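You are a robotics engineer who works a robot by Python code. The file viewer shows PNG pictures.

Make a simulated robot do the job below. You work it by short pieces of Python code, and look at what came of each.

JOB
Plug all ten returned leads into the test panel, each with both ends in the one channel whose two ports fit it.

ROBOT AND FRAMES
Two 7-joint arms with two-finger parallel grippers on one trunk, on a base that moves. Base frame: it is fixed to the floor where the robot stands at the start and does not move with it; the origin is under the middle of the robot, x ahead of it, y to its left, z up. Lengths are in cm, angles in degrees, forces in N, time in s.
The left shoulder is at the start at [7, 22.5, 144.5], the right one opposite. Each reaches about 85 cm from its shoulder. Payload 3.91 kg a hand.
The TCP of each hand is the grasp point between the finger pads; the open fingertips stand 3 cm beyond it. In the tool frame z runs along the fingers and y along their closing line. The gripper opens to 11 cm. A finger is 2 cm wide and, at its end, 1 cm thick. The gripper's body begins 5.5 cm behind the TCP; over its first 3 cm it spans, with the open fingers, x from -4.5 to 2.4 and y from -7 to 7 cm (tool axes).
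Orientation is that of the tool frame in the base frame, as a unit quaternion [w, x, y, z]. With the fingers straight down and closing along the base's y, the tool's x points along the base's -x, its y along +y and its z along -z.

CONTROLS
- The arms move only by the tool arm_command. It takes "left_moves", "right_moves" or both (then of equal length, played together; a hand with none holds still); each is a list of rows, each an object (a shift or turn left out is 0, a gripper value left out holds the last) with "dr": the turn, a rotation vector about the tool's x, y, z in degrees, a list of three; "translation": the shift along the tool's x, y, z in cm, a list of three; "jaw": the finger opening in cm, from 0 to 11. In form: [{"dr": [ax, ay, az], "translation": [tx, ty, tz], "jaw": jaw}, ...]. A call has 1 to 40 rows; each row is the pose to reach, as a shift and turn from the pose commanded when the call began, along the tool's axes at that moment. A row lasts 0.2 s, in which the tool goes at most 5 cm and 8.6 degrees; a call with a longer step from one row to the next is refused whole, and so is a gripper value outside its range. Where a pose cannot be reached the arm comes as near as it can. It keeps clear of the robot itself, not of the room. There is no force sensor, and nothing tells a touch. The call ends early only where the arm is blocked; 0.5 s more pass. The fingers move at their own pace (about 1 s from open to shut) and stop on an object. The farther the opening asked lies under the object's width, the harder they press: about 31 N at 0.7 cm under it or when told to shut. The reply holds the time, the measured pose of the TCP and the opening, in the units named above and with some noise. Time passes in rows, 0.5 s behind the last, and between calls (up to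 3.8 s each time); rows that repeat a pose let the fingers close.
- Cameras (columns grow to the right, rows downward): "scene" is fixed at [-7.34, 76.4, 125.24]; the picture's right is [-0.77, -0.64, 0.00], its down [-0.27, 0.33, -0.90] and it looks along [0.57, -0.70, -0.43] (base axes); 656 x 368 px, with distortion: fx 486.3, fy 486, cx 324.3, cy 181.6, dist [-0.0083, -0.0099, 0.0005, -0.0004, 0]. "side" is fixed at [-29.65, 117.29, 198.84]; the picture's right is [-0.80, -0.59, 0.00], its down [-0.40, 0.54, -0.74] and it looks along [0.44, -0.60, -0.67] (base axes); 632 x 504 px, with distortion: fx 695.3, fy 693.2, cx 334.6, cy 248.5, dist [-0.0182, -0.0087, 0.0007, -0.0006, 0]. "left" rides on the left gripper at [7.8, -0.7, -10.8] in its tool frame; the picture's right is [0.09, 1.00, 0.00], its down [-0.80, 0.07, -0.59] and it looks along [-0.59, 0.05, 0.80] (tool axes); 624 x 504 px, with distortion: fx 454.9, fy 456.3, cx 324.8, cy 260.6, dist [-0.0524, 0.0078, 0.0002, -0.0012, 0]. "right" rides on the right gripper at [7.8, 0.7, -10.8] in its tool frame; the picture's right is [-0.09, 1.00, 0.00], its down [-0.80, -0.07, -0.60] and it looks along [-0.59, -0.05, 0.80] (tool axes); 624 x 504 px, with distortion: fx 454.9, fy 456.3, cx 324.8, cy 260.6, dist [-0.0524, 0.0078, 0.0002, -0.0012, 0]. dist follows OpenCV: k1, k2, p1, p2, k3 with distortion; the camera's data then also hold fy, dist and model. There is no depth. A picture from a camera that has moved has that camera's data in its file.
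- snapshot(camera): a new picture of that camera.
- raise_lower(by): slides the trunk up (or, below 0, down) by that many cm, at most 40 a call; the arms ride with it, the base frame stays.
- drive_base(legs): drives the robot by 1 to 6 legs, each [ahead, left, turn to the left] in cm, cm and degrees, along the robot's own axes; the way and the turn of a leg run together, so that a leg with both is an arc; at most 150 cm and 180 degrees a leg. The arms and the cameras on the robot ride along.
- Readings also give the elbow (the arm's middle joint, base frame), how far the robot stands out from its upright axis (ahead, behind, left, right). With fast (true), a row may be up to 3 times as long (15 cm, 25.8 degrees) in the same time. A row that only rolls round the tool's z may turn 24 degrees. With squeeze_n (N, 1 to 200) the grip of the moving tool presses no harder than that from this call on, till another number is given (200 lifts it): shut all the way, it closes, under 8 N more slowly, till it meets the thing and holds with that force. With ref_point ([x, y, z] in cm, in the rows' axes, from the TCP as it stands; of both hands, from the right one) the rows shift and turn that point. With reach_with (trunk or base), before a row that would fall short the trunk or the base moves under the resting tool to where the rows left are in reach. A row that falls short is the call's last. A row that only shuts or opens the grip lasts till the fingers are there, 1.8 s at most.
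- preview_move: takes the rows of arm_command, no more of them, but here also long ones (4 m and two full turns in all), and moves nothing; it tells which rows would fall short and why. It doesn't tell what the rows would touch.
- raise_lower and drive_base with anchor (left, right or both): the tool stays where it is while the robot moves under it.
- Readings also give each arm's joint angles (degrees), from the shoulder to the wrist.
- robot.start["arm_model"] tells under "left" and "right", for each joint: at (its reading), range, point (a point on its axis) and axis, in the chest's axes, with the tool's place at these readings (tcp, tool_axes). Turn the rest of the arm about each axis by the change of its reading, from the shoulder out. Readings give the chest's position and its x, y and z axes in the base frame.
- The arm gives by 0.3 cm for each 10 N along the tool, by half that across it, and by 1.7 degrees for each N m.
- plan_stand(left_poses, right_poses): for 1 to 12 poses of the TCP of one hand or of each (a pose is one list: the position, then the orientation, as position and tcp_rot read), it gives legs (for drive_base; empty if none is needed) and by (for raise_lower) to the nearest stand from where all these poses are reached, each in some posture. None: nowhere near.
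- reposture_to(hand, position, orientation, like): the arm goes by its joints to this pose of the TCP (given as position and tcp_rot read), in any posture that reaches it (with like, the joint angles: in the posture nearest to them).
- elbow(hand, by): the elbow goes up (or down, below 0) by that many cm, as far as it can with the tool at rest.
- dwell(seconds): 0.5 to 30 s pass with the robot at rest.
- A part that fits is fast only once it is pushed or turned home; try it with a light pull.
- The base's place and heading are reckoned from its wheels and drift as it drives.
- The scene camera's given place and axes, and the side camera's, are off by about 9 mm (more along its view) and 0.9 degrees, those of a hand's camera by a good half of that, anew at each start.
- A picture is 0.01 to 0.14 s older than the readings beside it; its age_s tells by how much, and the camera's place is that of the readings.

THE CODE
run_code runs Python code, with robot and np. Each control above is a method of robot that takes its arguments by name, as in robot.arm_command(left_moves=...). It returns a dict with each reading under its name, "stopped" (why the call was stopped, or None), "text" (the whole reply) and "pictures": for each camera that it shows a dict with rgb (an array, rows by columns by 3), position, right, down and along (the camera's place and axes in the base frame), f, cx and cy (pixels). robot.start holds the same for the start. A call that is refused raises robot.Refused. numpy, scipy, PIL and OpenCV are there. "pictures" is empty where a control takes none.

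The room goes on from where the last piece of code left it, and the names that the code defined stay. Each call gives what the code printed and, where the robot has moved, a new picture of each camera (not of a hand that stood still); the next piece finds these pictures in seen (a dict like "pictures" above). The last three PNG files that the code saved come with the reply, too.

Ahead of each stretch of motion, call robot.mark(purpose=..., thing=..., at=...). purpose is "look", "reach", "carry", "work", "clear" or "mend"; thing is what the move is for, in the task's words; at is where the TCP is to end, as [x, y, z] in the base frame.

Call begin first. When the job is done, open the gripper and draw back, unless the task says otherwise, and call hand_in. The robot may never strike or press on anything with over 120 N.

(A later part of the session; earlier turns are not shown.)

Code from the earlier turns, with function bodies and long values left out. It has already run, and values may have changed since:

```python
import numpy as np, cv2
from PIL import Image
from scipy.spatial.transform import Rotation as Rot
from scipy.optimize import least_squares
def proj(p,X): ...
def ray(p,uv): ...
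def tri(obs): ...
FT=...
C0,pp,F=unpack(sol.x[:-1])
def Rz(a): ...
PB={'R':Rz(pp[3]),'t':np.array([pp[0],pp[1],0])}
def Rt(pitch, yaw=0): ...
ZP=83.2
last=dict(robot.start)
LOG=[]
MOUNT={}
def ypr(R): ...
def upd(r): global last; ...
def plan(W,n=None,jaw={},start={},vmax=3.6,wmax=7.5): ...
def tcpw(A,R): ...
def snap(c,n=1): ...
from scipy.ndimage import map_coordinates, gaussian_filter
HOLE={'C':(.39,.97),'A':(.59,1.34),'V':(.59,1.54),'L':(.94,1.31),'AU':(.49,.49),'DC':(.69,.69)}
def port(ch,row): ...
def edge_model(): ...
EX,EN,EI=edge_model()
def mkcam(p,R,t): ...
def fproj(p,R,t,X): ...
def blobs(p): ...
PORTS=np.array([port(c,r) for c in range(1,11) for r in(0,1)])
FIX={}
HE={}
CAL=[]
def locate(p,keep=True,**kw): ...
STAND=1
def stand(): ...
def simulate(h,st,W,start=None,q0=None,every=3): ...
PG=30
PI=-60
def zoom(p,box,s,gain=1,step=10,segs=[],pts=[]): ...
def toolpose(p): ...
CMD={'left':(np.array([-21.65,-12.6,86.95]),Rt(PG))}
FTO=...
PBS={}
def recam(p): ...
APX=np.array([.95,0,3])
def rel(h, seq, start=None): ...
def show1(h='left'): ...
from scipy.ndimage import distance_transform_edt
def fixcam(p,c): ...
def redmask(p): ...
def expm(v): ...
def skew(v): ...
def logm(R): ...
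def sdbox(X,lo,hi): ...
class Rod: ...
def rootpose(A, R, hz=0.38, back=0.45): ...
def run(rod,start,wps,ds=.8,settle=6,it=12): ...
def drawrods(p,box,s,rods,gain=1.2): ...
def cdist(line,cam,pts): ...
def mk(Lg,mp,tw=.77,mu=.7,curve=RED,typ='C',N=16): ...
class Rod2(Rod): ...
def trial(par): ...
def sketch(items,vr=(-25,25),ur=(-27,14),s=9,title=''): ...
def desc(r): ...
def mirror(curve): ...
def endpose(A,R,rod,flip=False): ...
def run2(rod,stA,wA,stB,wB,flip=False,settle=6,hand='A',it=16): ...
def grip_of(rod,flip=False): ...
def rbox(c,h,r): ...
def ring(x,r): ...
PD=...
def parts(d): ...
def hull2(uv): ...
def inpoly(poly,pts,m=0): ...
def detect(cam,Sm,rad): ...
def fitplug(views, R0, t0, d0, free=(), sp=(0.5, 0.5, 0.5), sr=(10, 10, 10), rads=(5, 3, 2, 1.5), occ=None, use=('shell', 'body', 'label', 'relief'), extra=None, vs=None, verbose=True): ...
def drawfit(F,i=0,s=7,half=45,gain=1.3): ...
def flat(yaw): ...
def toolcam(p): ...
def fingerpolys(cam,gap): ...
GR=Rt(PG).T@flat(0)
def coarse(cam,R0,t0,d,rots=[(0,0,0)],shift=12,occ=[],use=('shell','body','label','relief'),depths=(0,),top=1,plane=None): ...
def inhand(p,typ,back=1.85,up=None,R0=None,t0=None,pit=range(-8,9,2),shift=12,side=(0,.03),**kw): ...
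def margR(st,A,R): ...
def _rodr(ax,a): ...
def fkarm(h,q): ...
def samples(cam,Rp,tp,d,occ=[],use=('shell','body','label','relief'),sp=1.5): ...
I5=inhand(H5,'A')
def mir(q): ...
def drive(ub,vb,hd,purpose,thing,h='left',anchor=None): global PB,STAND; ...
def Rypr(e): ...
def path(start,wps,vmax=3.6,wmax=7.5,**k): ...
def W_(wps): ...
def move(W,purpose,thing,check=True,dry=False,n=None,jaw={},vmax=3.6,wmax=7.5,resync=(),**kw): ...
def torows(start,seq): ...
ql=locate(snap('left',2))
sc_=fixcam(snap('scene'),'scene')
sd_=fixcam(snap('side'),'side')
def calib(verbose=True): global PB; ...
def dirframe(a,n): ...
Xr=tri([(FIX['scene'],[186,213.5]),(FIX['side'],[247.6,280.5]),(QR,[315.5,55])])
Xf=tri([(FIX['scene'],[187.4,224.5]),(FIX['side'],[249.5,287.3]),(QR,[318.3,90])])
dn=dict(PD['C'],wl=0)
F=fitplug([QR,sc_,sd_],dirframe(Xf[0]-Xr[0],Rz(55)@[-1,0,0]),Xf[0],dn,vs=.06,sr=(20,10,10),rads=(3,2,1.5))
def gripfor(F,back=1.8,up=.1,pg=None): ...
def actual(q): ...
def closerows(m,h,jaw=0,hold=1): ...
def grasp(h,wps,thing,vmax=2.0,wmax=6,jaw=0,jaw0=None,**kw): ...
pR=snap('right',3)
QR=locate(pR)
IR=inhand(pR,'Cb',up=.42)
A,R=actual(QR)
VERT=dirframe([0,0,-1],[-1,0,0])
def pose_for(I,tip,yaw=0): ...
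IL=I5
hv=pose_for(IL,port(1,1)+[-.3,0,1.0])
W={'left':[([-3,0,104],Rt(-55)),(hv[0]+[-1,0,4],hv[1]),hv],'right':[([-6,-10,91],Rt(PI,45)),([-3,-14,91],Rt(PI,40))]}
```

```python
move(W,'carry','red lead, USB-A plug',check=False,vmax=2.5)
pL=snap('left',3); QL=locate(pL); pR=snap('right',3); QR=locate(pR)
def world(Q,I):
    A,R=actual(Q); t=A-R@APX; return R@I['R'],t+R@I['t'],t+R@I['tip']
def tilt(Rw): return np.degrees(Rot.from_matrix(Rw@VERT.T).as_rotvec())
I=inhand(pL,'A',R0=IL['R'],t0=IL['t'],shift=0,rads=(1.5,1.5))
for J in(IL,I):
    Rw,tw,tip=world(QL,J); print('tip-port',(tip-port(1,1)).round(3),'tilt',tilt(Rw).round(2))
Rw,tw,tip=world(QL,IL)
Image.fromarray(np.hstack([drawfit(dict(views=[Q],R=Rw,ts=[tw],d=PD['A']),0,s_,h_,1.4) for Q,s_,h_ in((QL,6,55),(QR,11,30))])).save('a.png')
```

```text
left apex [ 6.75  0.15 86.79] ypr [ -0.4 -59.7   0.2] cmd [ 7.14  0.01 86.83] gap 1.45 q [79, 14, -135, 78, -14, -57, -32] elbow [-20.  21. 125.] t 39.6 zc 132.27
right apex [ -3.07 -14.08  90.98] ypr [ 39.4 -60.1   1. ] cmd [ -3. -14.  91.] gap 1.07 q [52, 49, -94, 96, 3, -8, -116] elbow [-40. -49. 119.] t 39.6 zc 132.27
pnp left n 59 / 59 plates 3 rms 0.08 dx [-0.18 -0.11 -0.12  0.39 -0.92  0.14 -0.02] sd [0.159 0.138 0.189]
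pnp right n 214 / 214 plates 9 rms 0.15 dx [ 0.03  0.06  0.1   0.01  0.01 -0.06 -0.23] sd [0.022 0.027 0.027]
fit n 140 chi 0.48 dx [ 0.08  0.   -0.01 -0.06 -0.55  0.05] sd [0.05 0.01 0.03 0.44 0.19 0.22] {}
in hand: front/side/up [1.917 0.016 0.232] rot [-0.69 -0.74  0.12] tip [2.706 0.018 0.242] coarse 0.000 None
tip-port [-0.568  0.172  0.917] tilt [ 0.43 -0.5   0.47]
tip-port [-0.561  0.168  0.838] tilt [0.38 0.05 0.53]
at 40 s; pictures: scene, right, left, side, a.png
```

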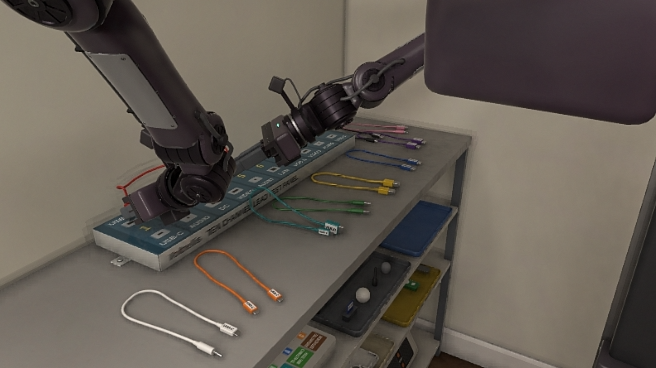

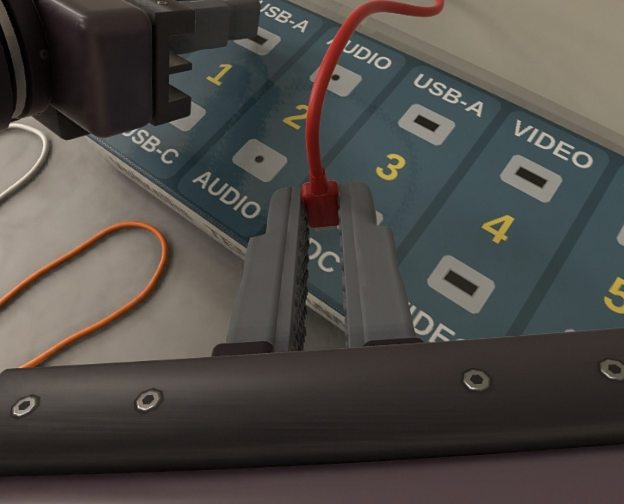

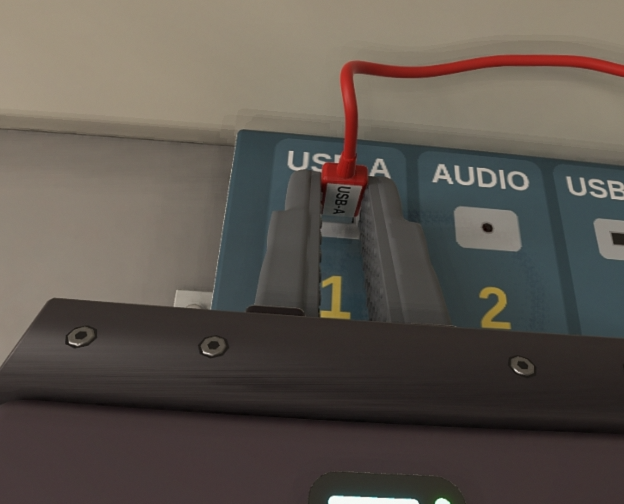

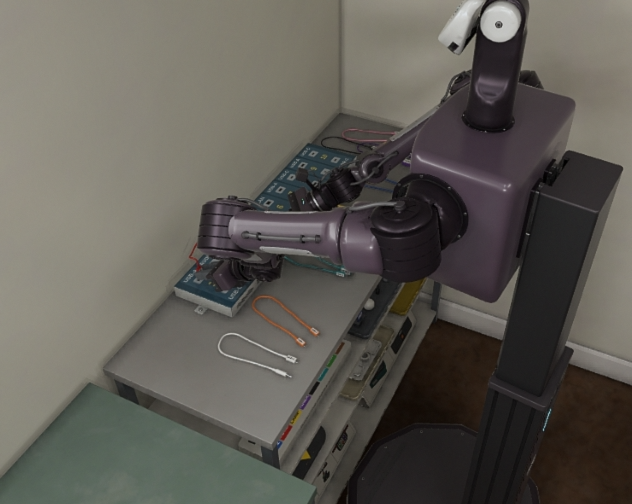

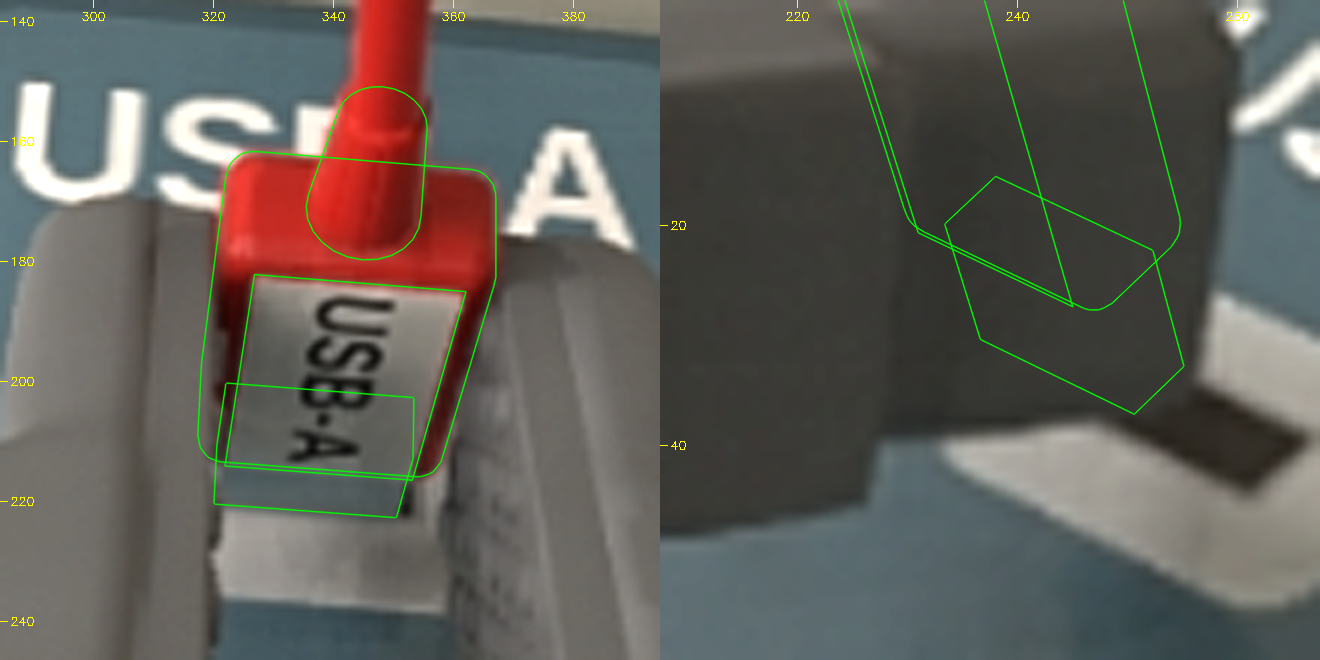

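```python
TS=24; TU=(-5,12.2); TV=(-63,5)
def handmask(q):
    h=q['cam']; m=np.zeros(q['rgb'].shape[:2],np.uint8); gap=q['read'][h+'_finger_gap']; c=toolcam(q)
    for s in(-1,1):
        for y1,z0,z1 in((1.15,-5,3.1),(1.8,-5.6,.6)):
            V=np.array([[x,s*(gap/2+y),z] for x in(-1.1,1.1) for y in(-.1,y1) for z in(z0,z1)]); u=fproj(c,c['R'],c['position'],V); cv2.fillConvexPoly(m,u[hull2(u)].astype(np.int32),1)
    m[{'left':292,'right':322}[h]:]=1
    if gap<2.3: m[140:250,295:375]=1
    return cv2.dilate(m,np.ones((5,5),np.uint8))>0
def mosaic():
    us=np.arange(TU[1],TU[0],-1/TS); vs=np.arange(TV[1],TV[0],-1/TS); UU,VV=np.meshgrid(us,vs,indexing='ij'); X=np.c_[UU.ravel(),VV.ravel(),np.full(UU.size,ZP)]
    acc=np.zeros(UU.shape); wt=np.zeros(UU.shape)
    for q in CAL:
        if len(q['edges'][0])<140: continue
        Xc=(X-q['position'])@q['R']; ok=(Xc[:,2]>3)&(np.abs(Xc[:,0])<.8*Xc[:,2])&(np.abs(Xc[:,1])<.7*Xc[:,2]); uv=fproj(q,q['R'],q['position'],X); uv[~ok]=-9; uv=uv.astype(np.float32); mx,my=uv[:,0].reshape(UU.shape),uv[:,1].reshape(UU.shape)
        im=q['rgb'].astype(np.float32); R_,G_,B_=im.transpose(2,0,1); cab=(R_>1.5*G_)|((G_>1.9*R_))|(B_>1.5*G_); bad=handmask(q)|(cv2.dilate(cab.astype(np.uint8),np.ones((7,7),np.uint8))>0); bad[:2]=bad[-2:]=True; bad[:,:2]=bad[:,-2:]=True
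        a=cv2.remap(np.ascontiguousarray(R_),mx,my,cv2.INTER_CUBIC); v=cv2.remap((~bad).astype(np.float32),mx,my,cv2.INTER_LINEAR)>.99
        v&=(UU>-4.4)&(UU<11.6)&(VV<4.3)&(VV>-62)
        if v.sum()<1000: continue
        bg=v&(a<np.percentile(a[v],70)); lvl=gaussian_filter(a*bg,30)/np.maximum(gaussian_filter(bg*1.,30),1e-3)
        d=np.linalg.norm(Xc,axis=1); res_=(455/d*np.sqrt((q['position'][2]-ZP)/d)).reshape(UU.shape); w=v*(res_/10)**6*np.clip(distance_transform_edt(v)/10,0,1)
        acc+=w*a/np.maximum(lvl,1); wt+=w
    return acc/np.maximum(wt,1e-9),wt
def template_edges(M,Wt):
    g=gaussian_filter(M,1.0); cs_,_=cv2.findContours((g>2.05).astype(np.uint8),cv2.RETR_LIST,cv2.CHAIN_APPROX_NONE); gy,gx=np.gradient(gaussian_filter(M,1.5)); X=[];N=[]
    ok=cv2.erode((Wt>.02).astype(np.uint8),np.ones((9,9),np.uint8))
    for c in cs_:
        c=c[:,0]
        if len(c)<25: continue
        for x,y in c[::5]:
            u=TU[1]-y/TS; v=TV[1]-x/TS
            if not ok[y,x] or min(abs(u),abs(u-7.2))<1.3 or u>11 or u<-3.9: continue
            n=-np.array([gx[y,x],gy[y,x]]); m=np.linalg.norm(n)
            if m<.15: continue
            n/=m; ss=np.arange(-3,3.1,.25); pr=map_coordinates(g,[y+ss*n[1],x+ss*n[0]],order=1); w=np.clip(-np.gradient(pr),0,None); w=np.clip(w-.5*w.max(),0,None); s=w@ss/w.sum()
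            if abs(s)>2: continue
            X.append([u-s*n[1]/TS,v-s*n[0]/TS,ZP]); N.append([-n[1],-n[0],0])
    return np.array(X),np.array(N)
EX0,EN0,EI0=edge_model()
def remodel():
    global EX,EN,EI,MOS
    MOS=mosaic(); X,N=template_edges(*MOS); EX=np.r_[EX0,X]; EN=np.r_[EN0,N]; EI=np.r_[EI0,np.full(len(X),-1)]; return X
def find_edges(p,R,t,rad=4,text=False):
    im=p['rgb'].astype(float); H,Wd=im.shape[:2]; Xc=(EX-t)@R
    ok=(Xc[:,2]>3)&(np.abs(Xc[:,0])<.85*Xc[:,2])&(np.abs(Xc[:,1])<.7*Xc[:,2])&((EI>=0)|(text&(np.linalg.norm(Xc,axis=1)<30))); idx=np.nonzero(ok)[0]
    if len(idx) and p.get('cam') in('left','right') and 'read' in p:
        uv=np.clip(fproj(p,R,t,EX[idx]).round().astype(int),0,[Wd-1,H-1]); idx=idx[~handmask(p)[uv[:,1],uv[:,0]]]
    if len(idx)==0: return idx,np.zeros((0,2)),np.zeros((0,2))
    X,N=EX[idx],EN[idx]; uv=fproj(p,R,t,X); T=np.cross([0,0,1],N)
    tg=fproj(p,R,t,X+.05*T)-uv; tg/=np.linalg.norm(tg,axis=1)[:,None]; n=np.c_[-tg[:,1],tg[:,0]]
    n*=np.sign(((fproj(p,R,t,X+.05*N)-uv)*n).sum(1))[:,None]
    ss=np.arange(-rad-3,rad+3.01,.25); pr=np.zeros((len(idx),len(ss),3))
    for d in(-.8,0,.8):
        Q=uv[:,None]+ss[None,:,None]*n[:,None]+d*tg[:,None]
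        for c in range(3): pr[...,c]+=map_coordinates(im[...,c],[Q[...,1],Q[...,0]],order=1,mode='nearest')/3
    g=pr@np.array([.6,.3,.1]); dg=-np.gradient(g,axis=1); dgs=gaussian_filter(dg,(0,2))
    k=np.argmax(dgs[:,12:-12],1)+12; out=[];good=[]
    for i in range(len(idx)):
        tx=EI[idx[i]]<0; o=6 if tx else 9
        a,b=pr[i,k[i]-o],pr[i,k[i]+o]; w=np.clip(dg[i,k[i]-7:k[i]+8]-.2*dgs[i,k[i]],0,None)
        s=(w*ss[k[i]-7:k[i]+8]).sum()/max(w.sum(),1e-9); e=uv[i]+s*n[i]; out.append(e)
        ins=3<e[0]<Wd-4 and 3<e[1]<H-4 and 12<k[i]<len(ss)-13 and a[0]>1.45*b[0] and b[1]<1.7*b[0]
        good.append(ins and ((b[1]>1.0*b[0] and a[1]>.8*a[0]) if tx else (b[2]>1.1*b[0] and b[1]>1.08*b[0] and a[0]>.95*a[2] and a[0]<1.35*a[2])))
    good=np.array(good); return idx[good],np.array(out)[good],n[good]
def pnp(p,R0,t0,sp=.4,sr=.2,coarse=True,verbose=True):
    def pose(x): return Rot.from_rotvec(np.radians(x[3:6])).as_matrix()@R0,t0+x[:3]
    x=np.zeros(8); pri=lambda x:np.r_[x[:3]/sp,x[3:6]/sr]
    if coarse:
        B=blobs(p); Xs=[];Us=[]
        for b in B:
            d=ray(mkcam(p,R0,t0),b[:2])[0]
            if d[2]>-.03: continue
            X=t0+d*(ZP-t0[2])/d[2]; e=(PORTS-X)[:,:2]; j=np.argmin(np.linalg.norm(e,axis=1))
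            c=fproj(p,R0,t0,PORTS[j]+np.array([[1,1.42,0],[1,-1.42,0],[-1,-1.42,0],[-1,1.42,0]])); A=cv2.contourArea(c.astype(np.float32))
            if np.linalg.norm(e[j])<2.5 and .85<b[2]/A<1.2: Xs.append(PORTS[j]);Us.append(b[:2])
        if Xs: x=least_squares(lambda x:np.r_[((fproj(p,*pose(x),np.array(Xs))-Us)/1.5).ravel(),pri(x),x[6:]],x,loss='soft_l1').x
    for rad,text in((5,False),(2.5,True),(2,True),(1.5,True)):
        idx,E,n=find_edges(p,*pose(x),rad,text)
        if len(idx)<15:
            if not text: continue
            print('pnp: few edges',len(idx)); return None
        tx=EI[idx]<0; sg=np.where(tx,.7,.4)
        def f(x):
            r=(((fproj(p,*pose(x),EX[idx])-E)*n).sum(1)+np.where(tx,x[7],x[6]))/sg
            return np.r_[np.sign(r)*np.sqrt(np.log1p(r*r)),pri(x),x[6:]/.5]
        s=least_squares(f,x); x=s.x
    r=(((fproj(p,*pose(x),EX[idx])-E)*n).sum(1)+np.where(tx,x[7],x[6])); inl=np.abs(r)<.8; q=mkcam(p,*pose(x)); q['edges']=(idx[inl],E[inl],n[inl]); q['dx']=x
    q['sd']=np.sqrt(np.diag(np.linalg.inv(s.jac.T@s.jac+1e-9*np.eye(8))))
    if verbose: print('pnp',p.get('cam',''),'n %d+%d/%d'%((inl&~tx).sum(),(inl&tx).sum(),len(idx)),'rms %.2f'%r[inl].std(),'dx',x[:6].round(2),'sd',q['sd'][:3].round(2))
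    return q
X=remodel(); a=np.clip(MOS[0]*60,0,255).astype(np.uint8); a=np.dstack([a]*3)
for x in X: a[int((TU[1]-x[0])*TS+.5),int((TV[1]-x[1])*TS+.5)]=(255,0,0)
Image.fromarray(a).save('a.png'); print(len(X))
CAL[:]=[q for q in CAL if q is not QL]
QL=locate(pL)
Rw,tw,tip=world(QL,IL); print('tip-port',(tip-port(1,1)).round(3),'tilt',tilt(Rw).round(2))
```

```text
1373
pnp left n 51+170/221 rms 0.15 dx [ 0.12 -0.01 -0.05  0.1  -0.03 -0.02] sd [0.04 0.03 0.04]
tip-port [-0.518  0.167  0.861] tilt [0.15 0.4  0.31]
at 40 s; pictures: a.png
```

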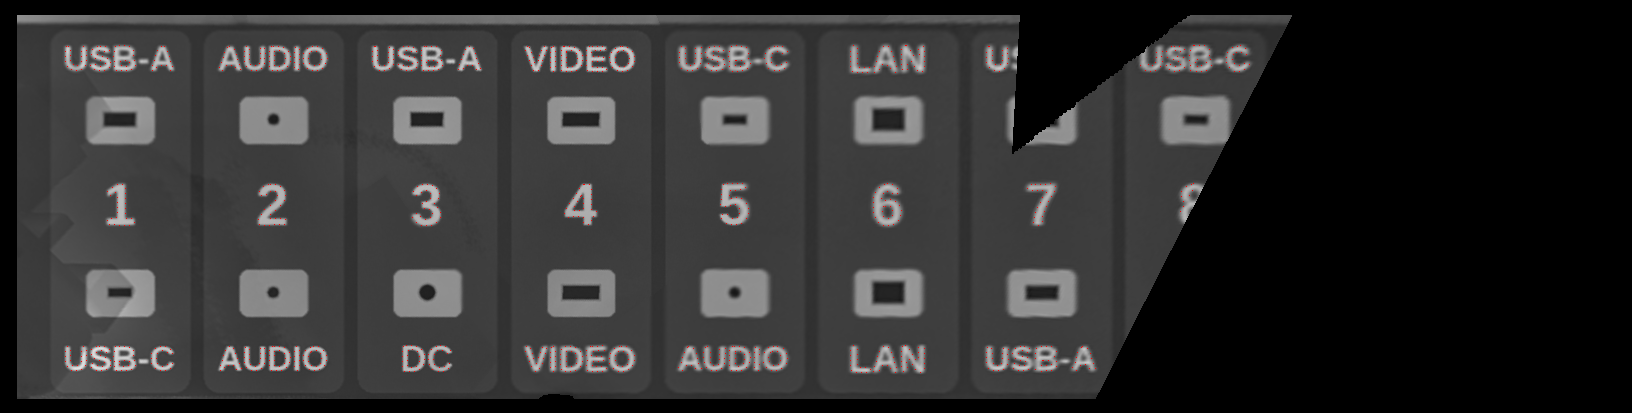

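```python
M=MOS[0]
for ch in range(1,7):
    for row in(0,1):
        c=port(ch,row); y=(TU[1]-c[0])*TS; x=(TV[1]-c[1])*TS; Y,X=np.mgrid[int(y-15):int(y+16),int(x-24):int(x+25)]; w=np.clip(1.5-M[Y,X],0,.8)
        print(ch,row,(np.array([y-(w*Y).sum()/w.sum(),x-(w*X).sum()/w.sum()])/TS).round(3),end='; ')
print()
def state(h,I,P,n=3,refit=None,keep=True):
    p=snap(h,n); Q=locate(p,keep=keep); Rw,tw,tip=world(Q,I); CMD[h]=actual(Q)
    print('tip-port',(tip-P).round(3),'tilt',tilt(Rw).round(2)); return Q,tip
def tipmove(h,I,seq,purpose,thing,yaw=0,turn=True,**kw):
    # seq: tip places, one a row
    rows=[]
    for tp in seq:
        if turn: A,R=pose_for(I,tp,yaw)
        else: R=CMD[h][1]; A=np.array(tp)-R@(I['tip']-APX)
        rows.append((A,R,0))
    robot.mark(purpose=purpose,thing=thing,at=tcpw(A,R)); r=upd(robot.arm_command(**{h+'_moves':torows(CMD[h],rows)},**kw)); CMD[h]=(A,R)
    if r['stopped']: print('STOPPED',r['text'])
P=port(1,1); CMD['left']=actual(QL)
tipmove('left',IL,[P+[-.3,.05,.5],P+[-.15,0,.3]],'carry','red lead, USB-A plug')
QL,tip=state('left',IL,P); show1()
Rw,tw,tip=world(QL,IL); Image.fromarray(drawfit(dict(views=[QL],R=Rw,ts=[tw],d=PD['A']),0,8,50,1.5)).save('a.png')
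```

```text
1 0 [0.035 0.016]; 1 1 [0.04  0.032]; 2 0 [0.036 0.033]; 2 1 [0.045 0.02 ]; 3 0 [0.038 0.012]; 3 1 [0.046 0.033]; 4 0 [0.03  0.011]; 4 1 [0.042 0.016]; 5 0 [0.031 0.006]; 5 1 [ 0.031 -0.003]; 6 0 [ 0.03  -0.001]; 6 1 [ 0.038 -0.001]; 
pnp left n 50+168/218 rms 0.16 dx [ 0.04  0.08  0.    0.05 -0.06 -0.04] sd [0.04 0.03 0.03]
tip-port [-0.161 -0.08   0.299] tilt [-0.06 -0.19 -0.22]
left apex [ 7.25 -0.15 86.07] ypr [ -0.6 -60.2  -0.2] cmd [ 7.27 -0.07 86.13] gap 1.45 q [77, 14, -134, 76, -10, -57, -37] elbow [-21.  21. 124.] t 40.9 zc 132.53
at 41 s; pictures: scene, left, side, a.png
```

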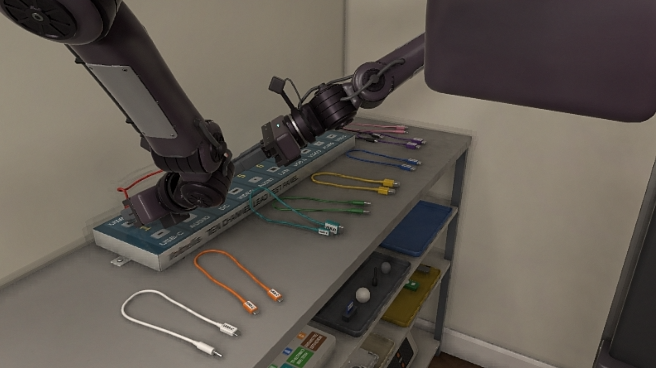

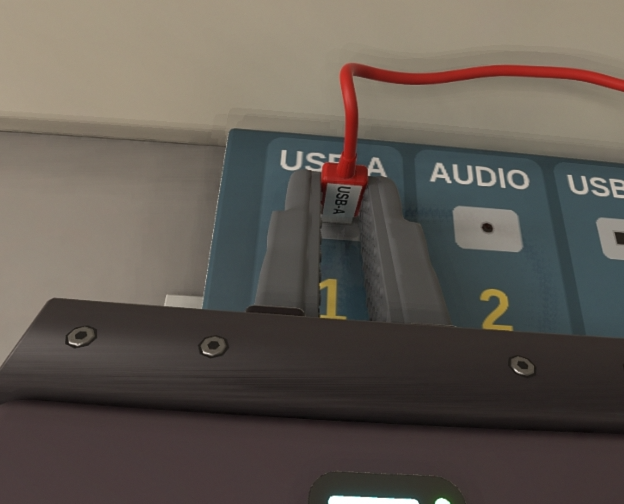

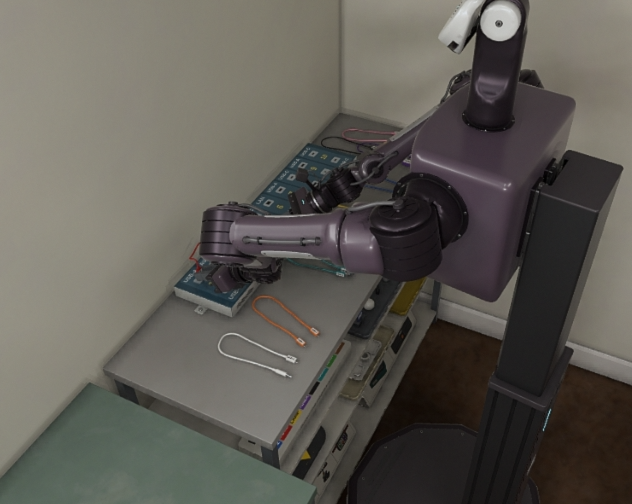

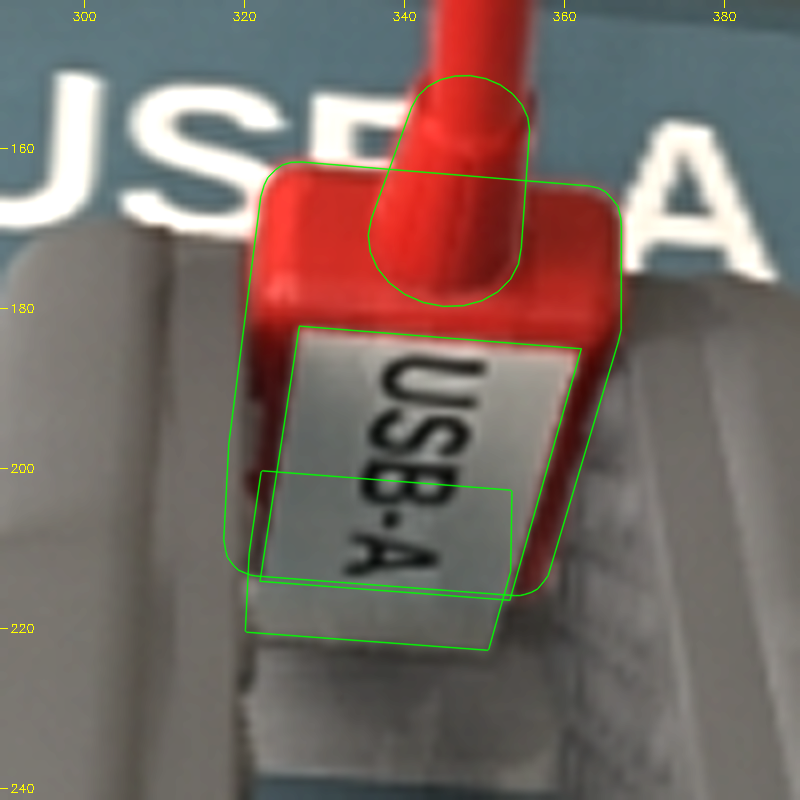

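```python
tipmove('left',IL,[P+[-.1,0,.2],P+[-.04,0,.08],P+[0,0,0],P+[.01,0,-.12],P+[.01,0,-.3]],'work','red lead, USB-A plug',turn=False)
C_=CMD['left']; QL,tip=state('left',IL,P,keep=False); CMD['left']=C_; show1()
Rw,tw,tip=world(QL,IL); Image.fromarray(drawfit(dict(views=[QL],R=Rw,ts=[tw],d=PD['A']),0,8,50,1.5)).save('a.png')
```

```text
pnp left n 45+158/203 rms 0.16 dx [ 0.02  0.05  0.05  0.05 -0.06  0.  ] sd [0.04 0.03 0.03]
tip-port [ 0.075  0.022 -0.091] tilt [-0.06 -0.5  -0.06]
left apex [ 7.39 -0.19 85.77] ypr [ -0.5 -60.6  -0.2] cmd [ 7.44  0.01 85.53] gap 1.45 q [76, 14, -134, 75, -8, -57, -39] elbow [-21.  22. 124.] t 42.4 zc 132.38
at 42 s; pictures: scene, left, side, a.png
```

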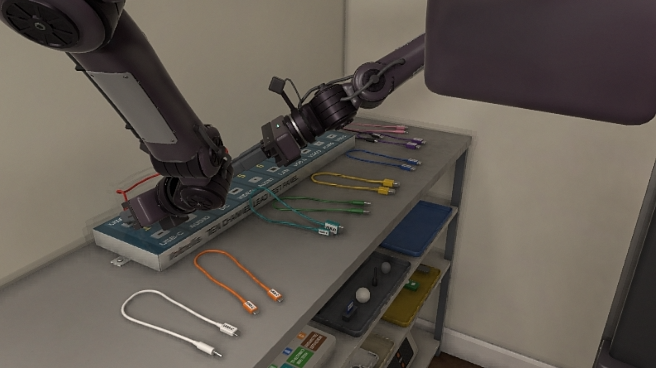

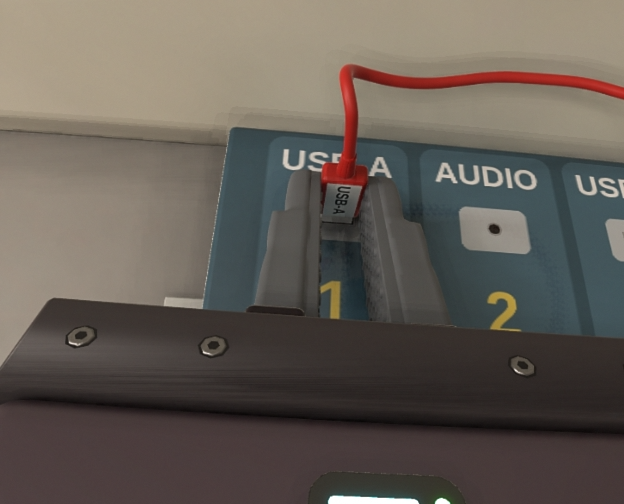

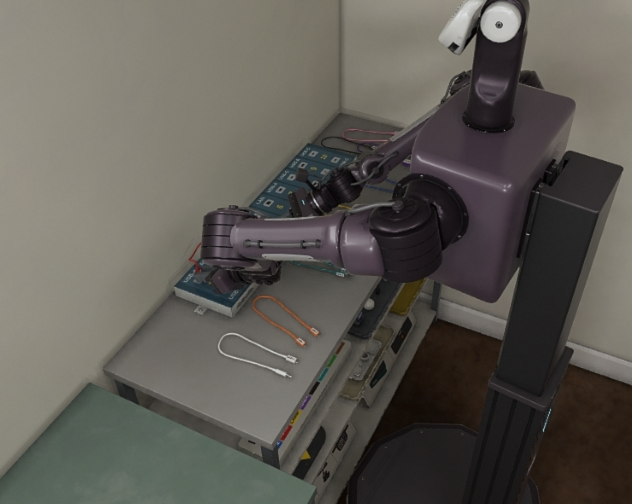

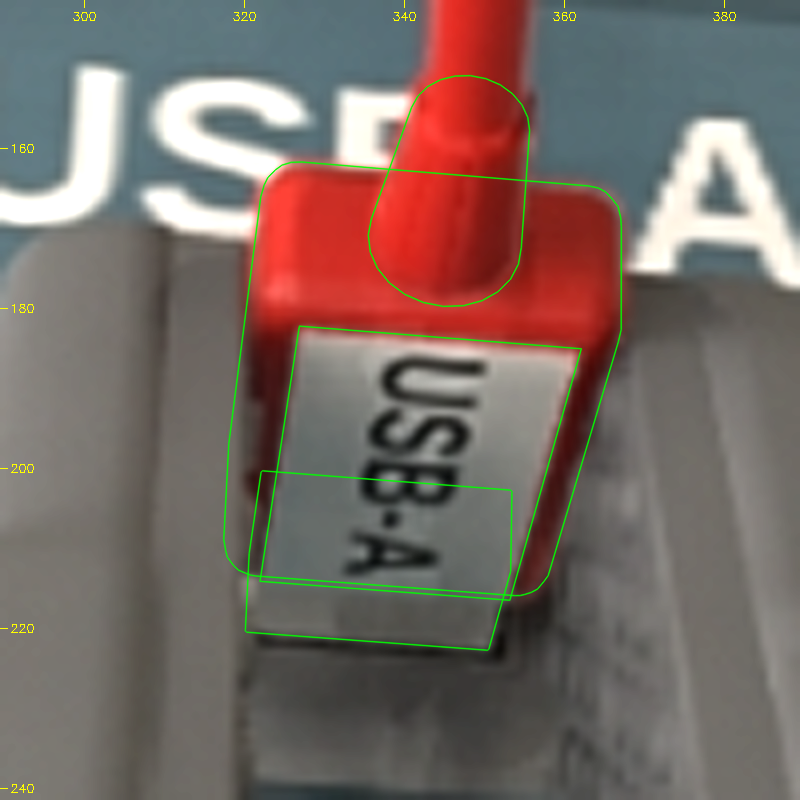

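```python
p=snap('left',8); q=dict(QL); q['rgb']=p['rgb']; q.pop('_f',None)
def holesegs(P,typ):
    a,b=np.array(HOLE[typ])/2; c=[P+[x,y,0] for x,y in((a,b),(a,-b),(-a,-b),(-a,b))]; return list(zip(c,c[1:]+c[:1]))
Image.fromarray(np.vstack([zoom(q,(312,205,366,232),24,2.6),zoom(q,(312,205,366,232),24,2.6,segs=holesegs(P,'A'))])).save('a.png')
print(np.round(p['rgb'][212:228,330:342].mean((1,2)),0)); print(proj(q,[P+[-.295,0,0],P+[-.225,0,0],tip+[-.225,0,0]]))
I=inhand(p,'A',R0=IL['R'],t0=IL['t'],shift=0,rads=(1.5,1.5))
```

```text
[37. 57. 69. 66. 59. 55. 54. 54. 54. 53. 30. 27. 40. 39. 39. 38.]
[[336.128 223.92 ]
 [336.177 222.335]
 [335.415 221.726]]
fit n 135 chi 0.47 dx [ 0.08  0.01 -0.04  0.08  0.13  0.2 ] sd [0.05 0.01 0.03 0.43 0.18 0.22] {}
in hand: front/side/up [1.916 0.022 0.207] rot [-0.55 -0.07  0.27] tip [2.704 0.025 0.208] coarse 0.000 None
at 42 s; pictures: a.png
```

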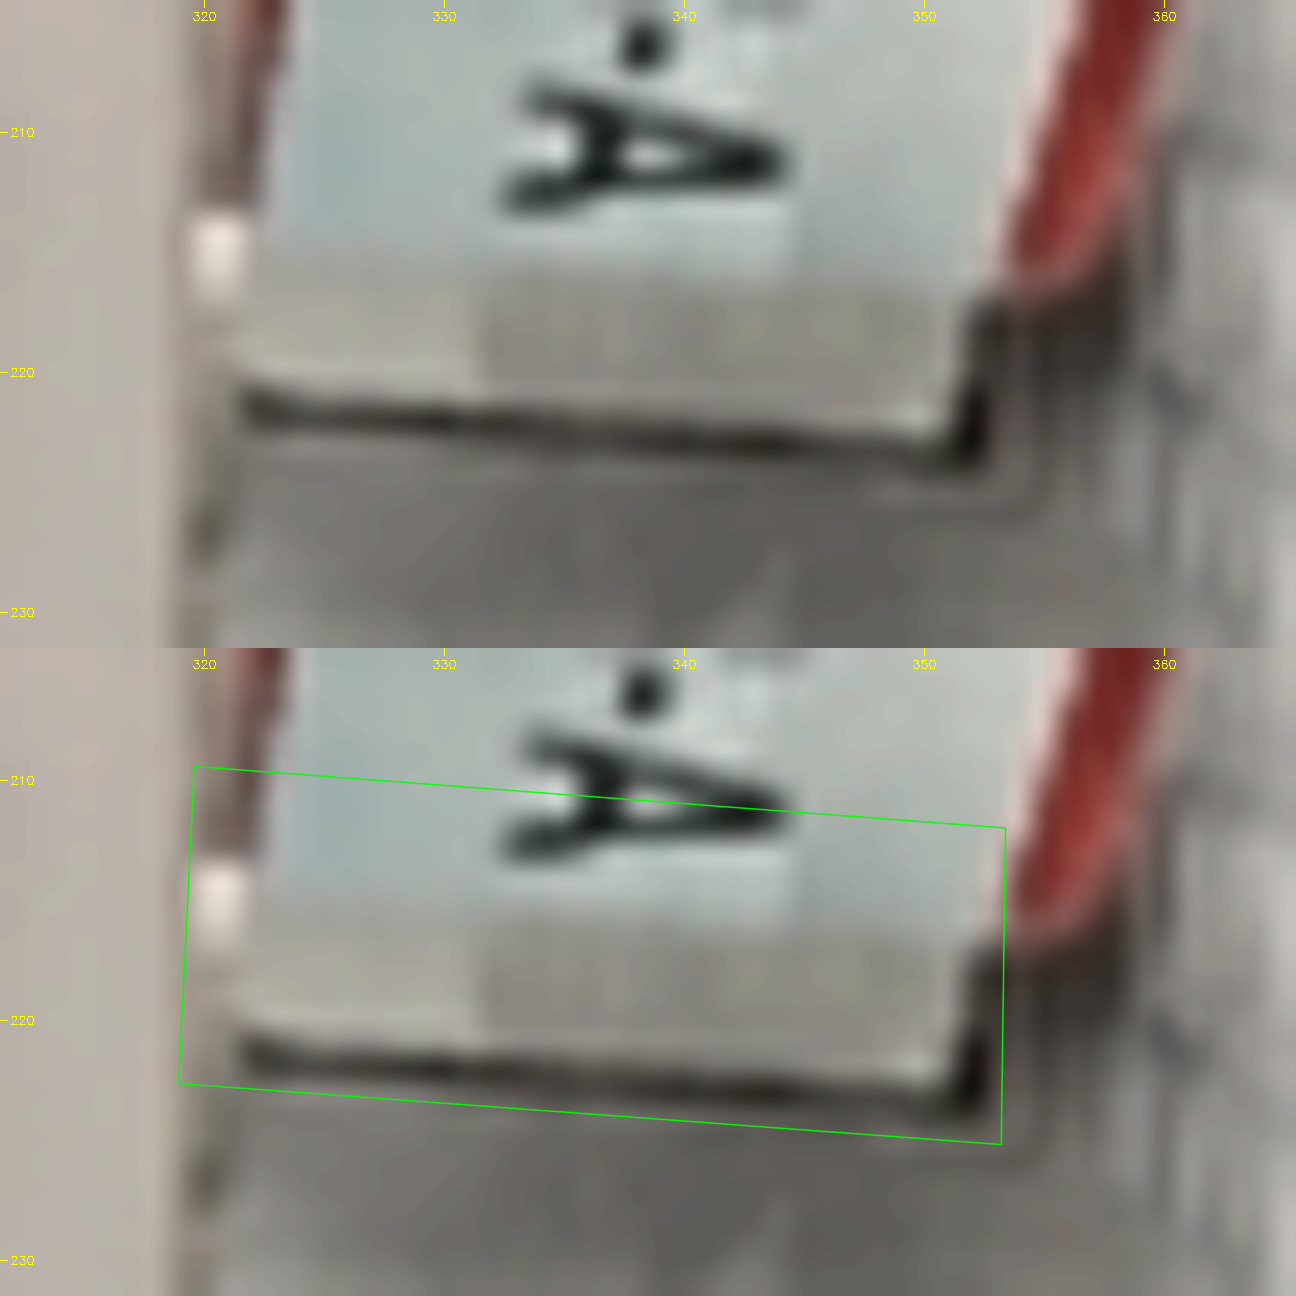

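```python
robot.mark(purpose='work',thing='red lead, USB-A plug',at=tcpw(CMD['left'][0]+[0,0,-.3],CMD['left'][1]))
rel('left',[([0,0,-.15],None),([0,0,-.3],None)])
C_=CMD['left']; QL,tip=state('left',IL,P,keep=False); CMD['left']=C_; show1()
I=inhand(QL,'A',R0=IL['R'],t0=IL['t'],shift=0,rads=(2,1.5))
Rw,tw,tip=world(QL,IL); Image.fromarray(drawfit(dict(views=[QL],R=Rw,ts=[tw],d=PD['A']),0,8,50,1.8)).save('a.png')
```

```text
pnp left n 45+156/201 rms 0.16 dx [ 0.04 -0.02  0.05  0.08 -0.03  0.01] sd [0.04 0.03 0.03]
tip-port [ 0.08   0.002 -0.234] tilt [-0.23 -0.48  0.03]
left apex [ 7.43  0.   85.54] ypr [  0.  -60.6  -0.7] cmd [ 7.44  0.01 85.23] gap 1.45 q [76, 14, -134, 74, -8, -57, -38] elbow [-21.  21. 124.] t 43.1 zc 132.3
fit n 138 chi 0.73 dx [ 0.05  0.   -0.03  0.01  0.33  0.11] sd [0.05 0.01 0.03 0.44 0.22 0.22] {}
in hand: front/side/up [1.883 0.017 0.218] rot [-0.62  0.14  0.18] tip [2.672 0.019 0.216] coarse 0.000 None
at 43 s; pictures: scene, side, a.png
```

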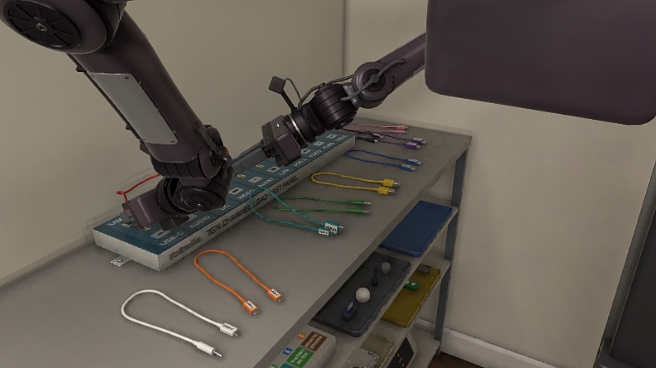

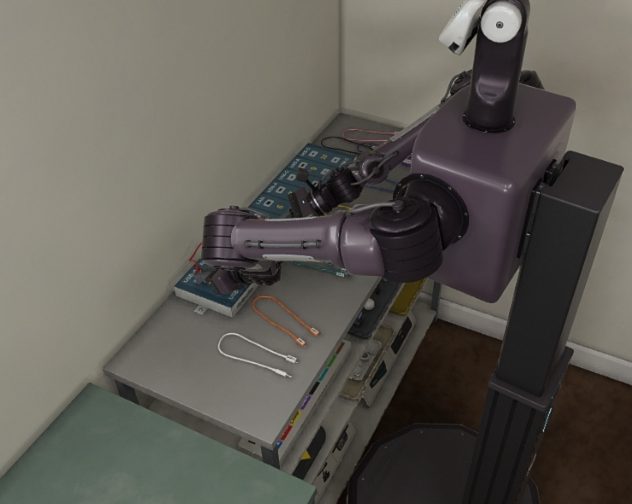

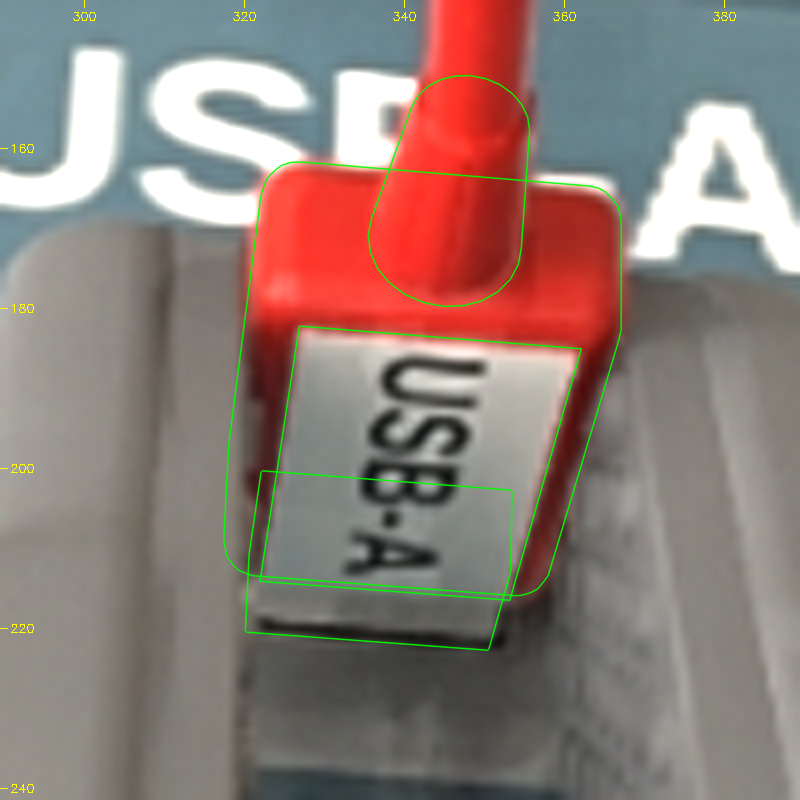

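```python
def press(h,I,P,dz,thing,typ=None,n=2,dxy=(0,0),show=True):
    d=np.array([dxy[0],dxy[1],-dz]); robot.mark(purpose='work',thing=thing,at=tcpw(CMD[h][0]+d,CMD[h][1]))
    rel(h,[(d*(k+1)/n,None) for k in range(n)])
    C_=CMD[h]; Q,tip=state(h,I,P,keep=False); CMD[h]=C_; A,R=C_; ct=A+R@(I['tip']-APX); print('commanded tip',(ct-P).round(2),'short by',(tip-ct).round(2),'gap',last[h+'_finger_gap'],'t',last['t'])
    Rw,tw,tip=world(Q,I)
    if show: Image.fromarray(drawfit(dict(views=[Q],R=Rw,ts=[tw],d=I['d']),0,6,45,1.8)).save('a.png')
    return Q,tip
QL,tip=press('left',IL,P,.3,'red lead, USB-A plug')
```

```text
pnp left n 45+156/201 rms 0.17 dx [ 0.04 -0.06 -0.02  0.03  0.05  0.01] sd [0.03 0.03 0.03]
tip-port [ 0.082 -0.002 -0.354] tilt [-0.31 -0.78  0.01]
commanded tip [ 0.01  0.   -0.9 ] short by [ 0.07 -0.    0.55] gap 1.45 t 43.6
at 44 s; pictures: scene, side, a.png
```

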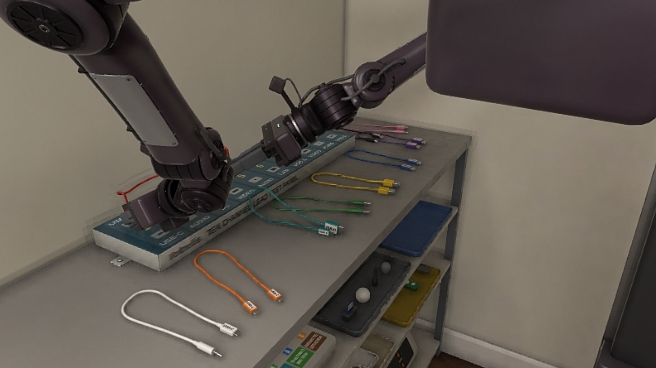

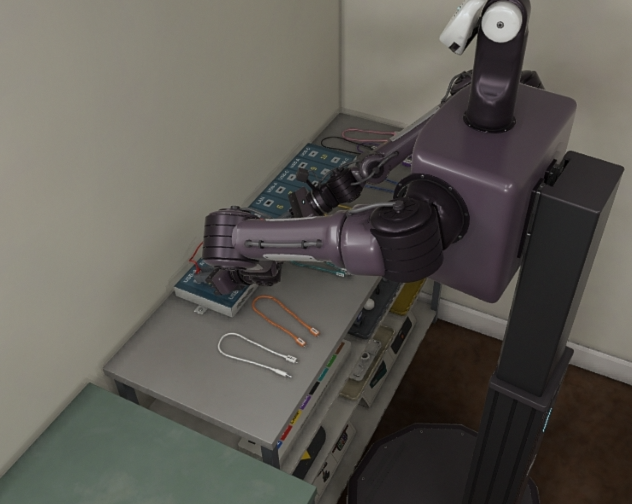

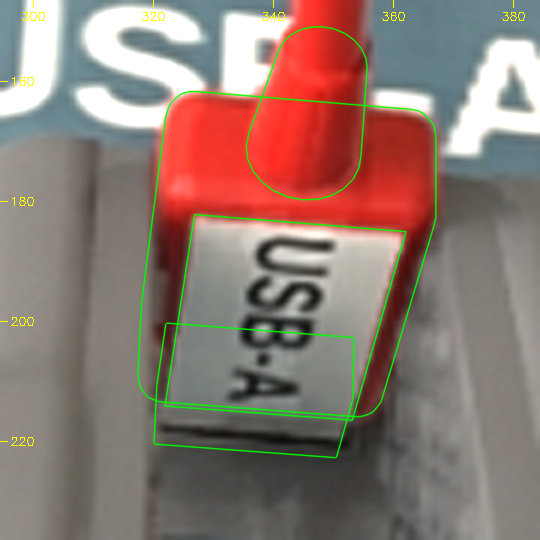

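```python
robot.mark(purpose='work',thing='red lead, USB-A plug',at=tcpw(*CMD['left']))
r=upd(robot.dwell(seconds=1.0)); print(r['text'])
C_=CMD['left']; QL,tip=state('left',IL,P,keep=False,n=5); CMD['left']=C_
for l in LOG[-6:]: print(l['t'],l['left_position'],l['left_joint angles'],l['chest position'],l['trunk travel left (down, up)'])
Image.fromarray(zoom(QL,(312,195,366,232),24,2.4)).save('a.png')
pR=snap('right',3); Image.fromarray(zoom(pR,(30,0,330,150),4,1.8)).save('b.png')
```

```text
t: 44.6
left_position: [62.46, 41.34, 86.28]
left_tcp_rot: [-0.037, 0.859, 0.069, 0.506]
left_finger_gap: 1.45
left_joint angles: [75.3, 13.9, -134.0, 73.5, -7.4, -57.0, -38.5]
left_elbow: [33.84, 58.13, 123.57]
right_position: [55.24, 23.87, 91.73]
right_tcp_rot: [-0.214, 0.786, 0.362, 0.453]
right_finger_gap: 1.07
right_joint angles: [52.2, 49.1, -94.1, 95.8, 2.8, -7.8, -116.2]
right_elbow: [26.59, -14.43, 119.4]
trunk travel left (down, up): [-81.9, 12.1]
robot x, y, heading: [0.45, 27.52, 3.3]
stands out: [65.9, 26.5, 36.2, 51.0]
chest position: [0.88, 27.72, 132.34]
chest axes: [[0.9982, 0.0604, -0.0029], [-0.0604, 0.9982, 0.0008], [0.003, -0.0006, 1.0]]
pnp left n 45+158/203 rms 0.17 dx [ 0.04 -0.07 -0.02  0.04  0.02  0.01] sd [0.03 0.03 0.03]
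tip-port [ 0.083 -0.003 -0.363] tilt [-0.29 -0.82  0.02]
39.6 [61.75, 41.29, 87.61] [79.1, 13.7, -135.0, 77.5, -14.4, -57.3, -31.6] [1.07, 27.86, 132.27] [-81.9, 12.1]
40.9 [62.28, 41.1, 86.86] [76.8, 14.1, -134.2, 75.5, -9.8, -57.2, -36.7] [1.18, 27.81, 132.53] [-81.9, 12.1]
42.4 [62.42, 41.09, 86.54] [75.8, 14.4, -133.6, 74.6, -8.2, -57.1, -38.6] [1.0, 27.86, 132.38] [-81.9, 12.1]
43.1 [62.43, 41.28, 86.31] [75.5, 14.2, -133.6, 74.0, -7.9, -56.9, -38.5] [1.0, 27.67, 132.3] [-81.9, 12.1]
43.6 [62.46, 41.34, 86.29] [75.3, 13.9, -134.0, 73.6, -7.4, -57.0, -38.5] [0.88, 27.71, 132.35] [-81.9, 12.1]
44.6 [62.46, 41.34, 86.28] [75.3, 13.9, -134.0, 73.5, -7.4, -57.0, -38.5] [0.88, 27.72, 132.34] [-81.9, 12.1]
at 45 s; pictures: scene, side, a.png, b.png
```

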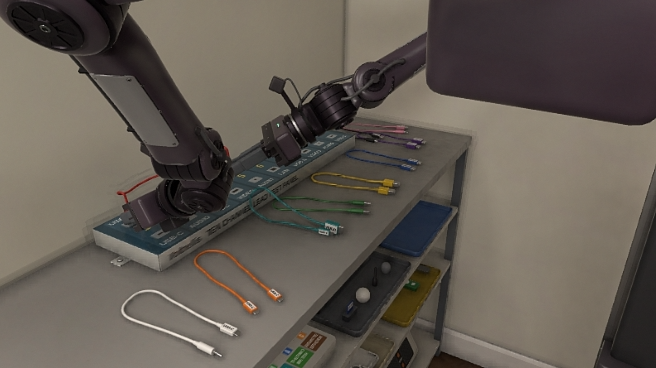

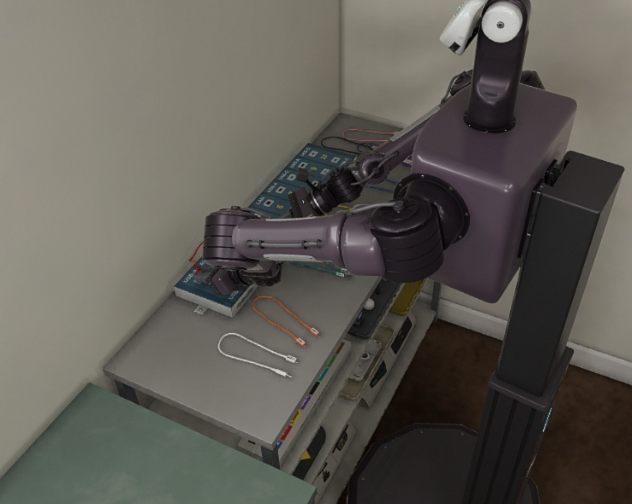

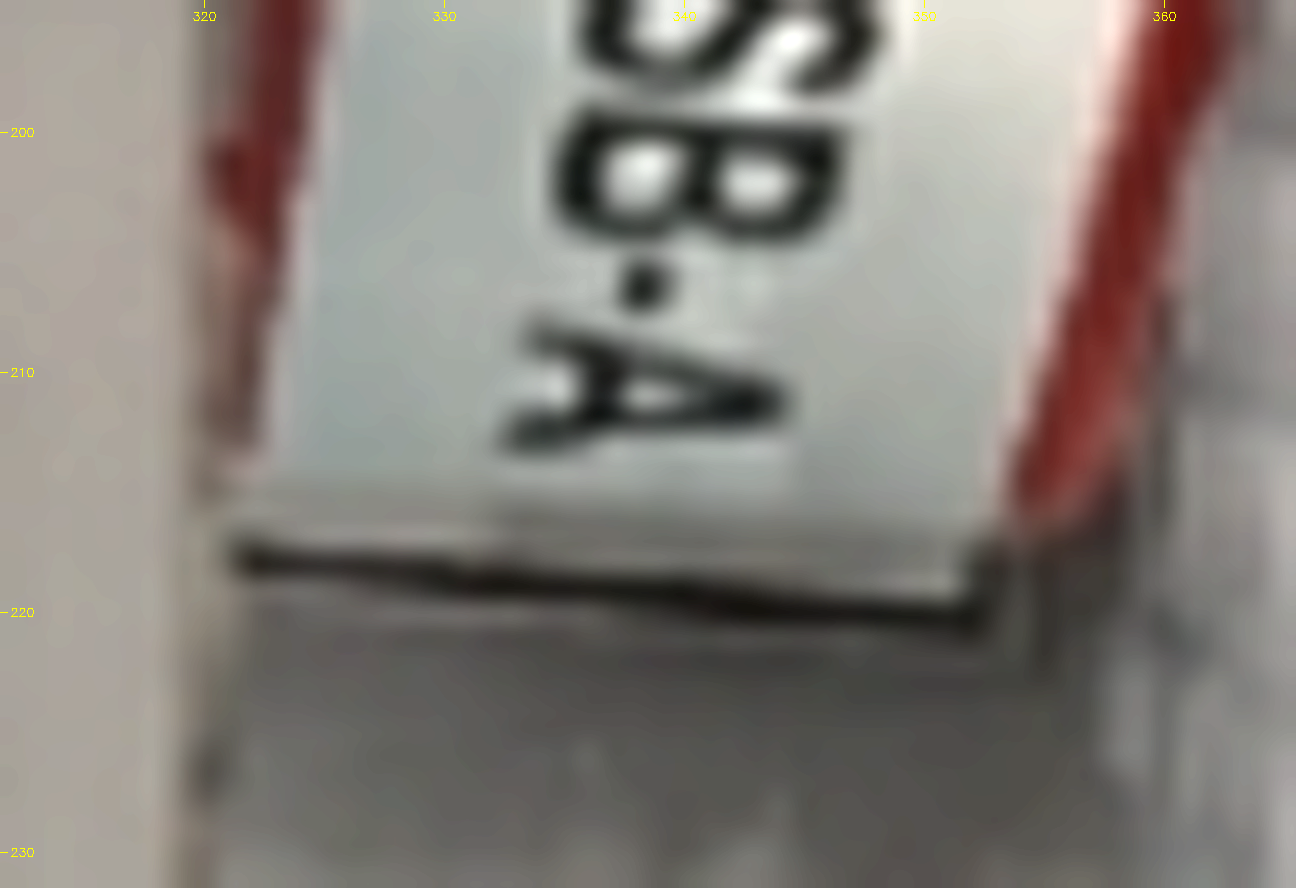

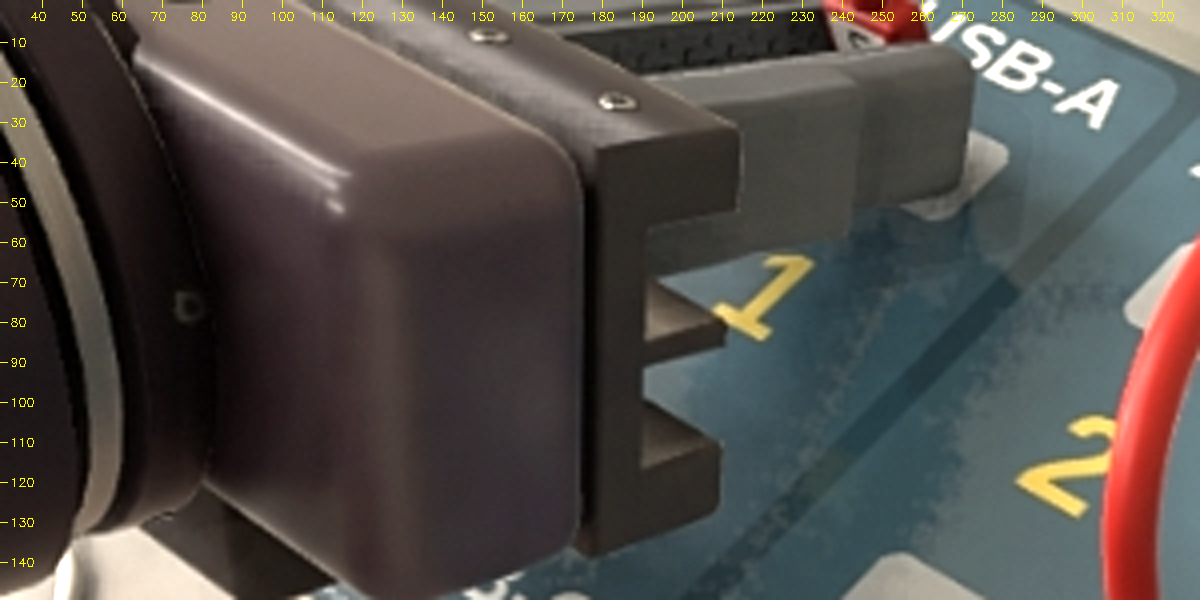

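```python
QL,tip=press('left',IL,P,.4,'red lead, USB-A plug',n=3)
```

```text
pnp left n 41+163/204 rms 0.17 dx [-0.   -0.05  0.12  0.05  0.02  0.01] sd [0.03 0.03 0.03]
tip-port [ 0.087 -0.016 -0.795] tilt [-0.28 -0.76 -0.01]
commanded tip [ 0.01  0.   -1.3 ] short by [ 0.08 -0.02  0.5 ] gap 1.45 t 45.3
at 45 s; pictures: scene, left, side, a.png
```

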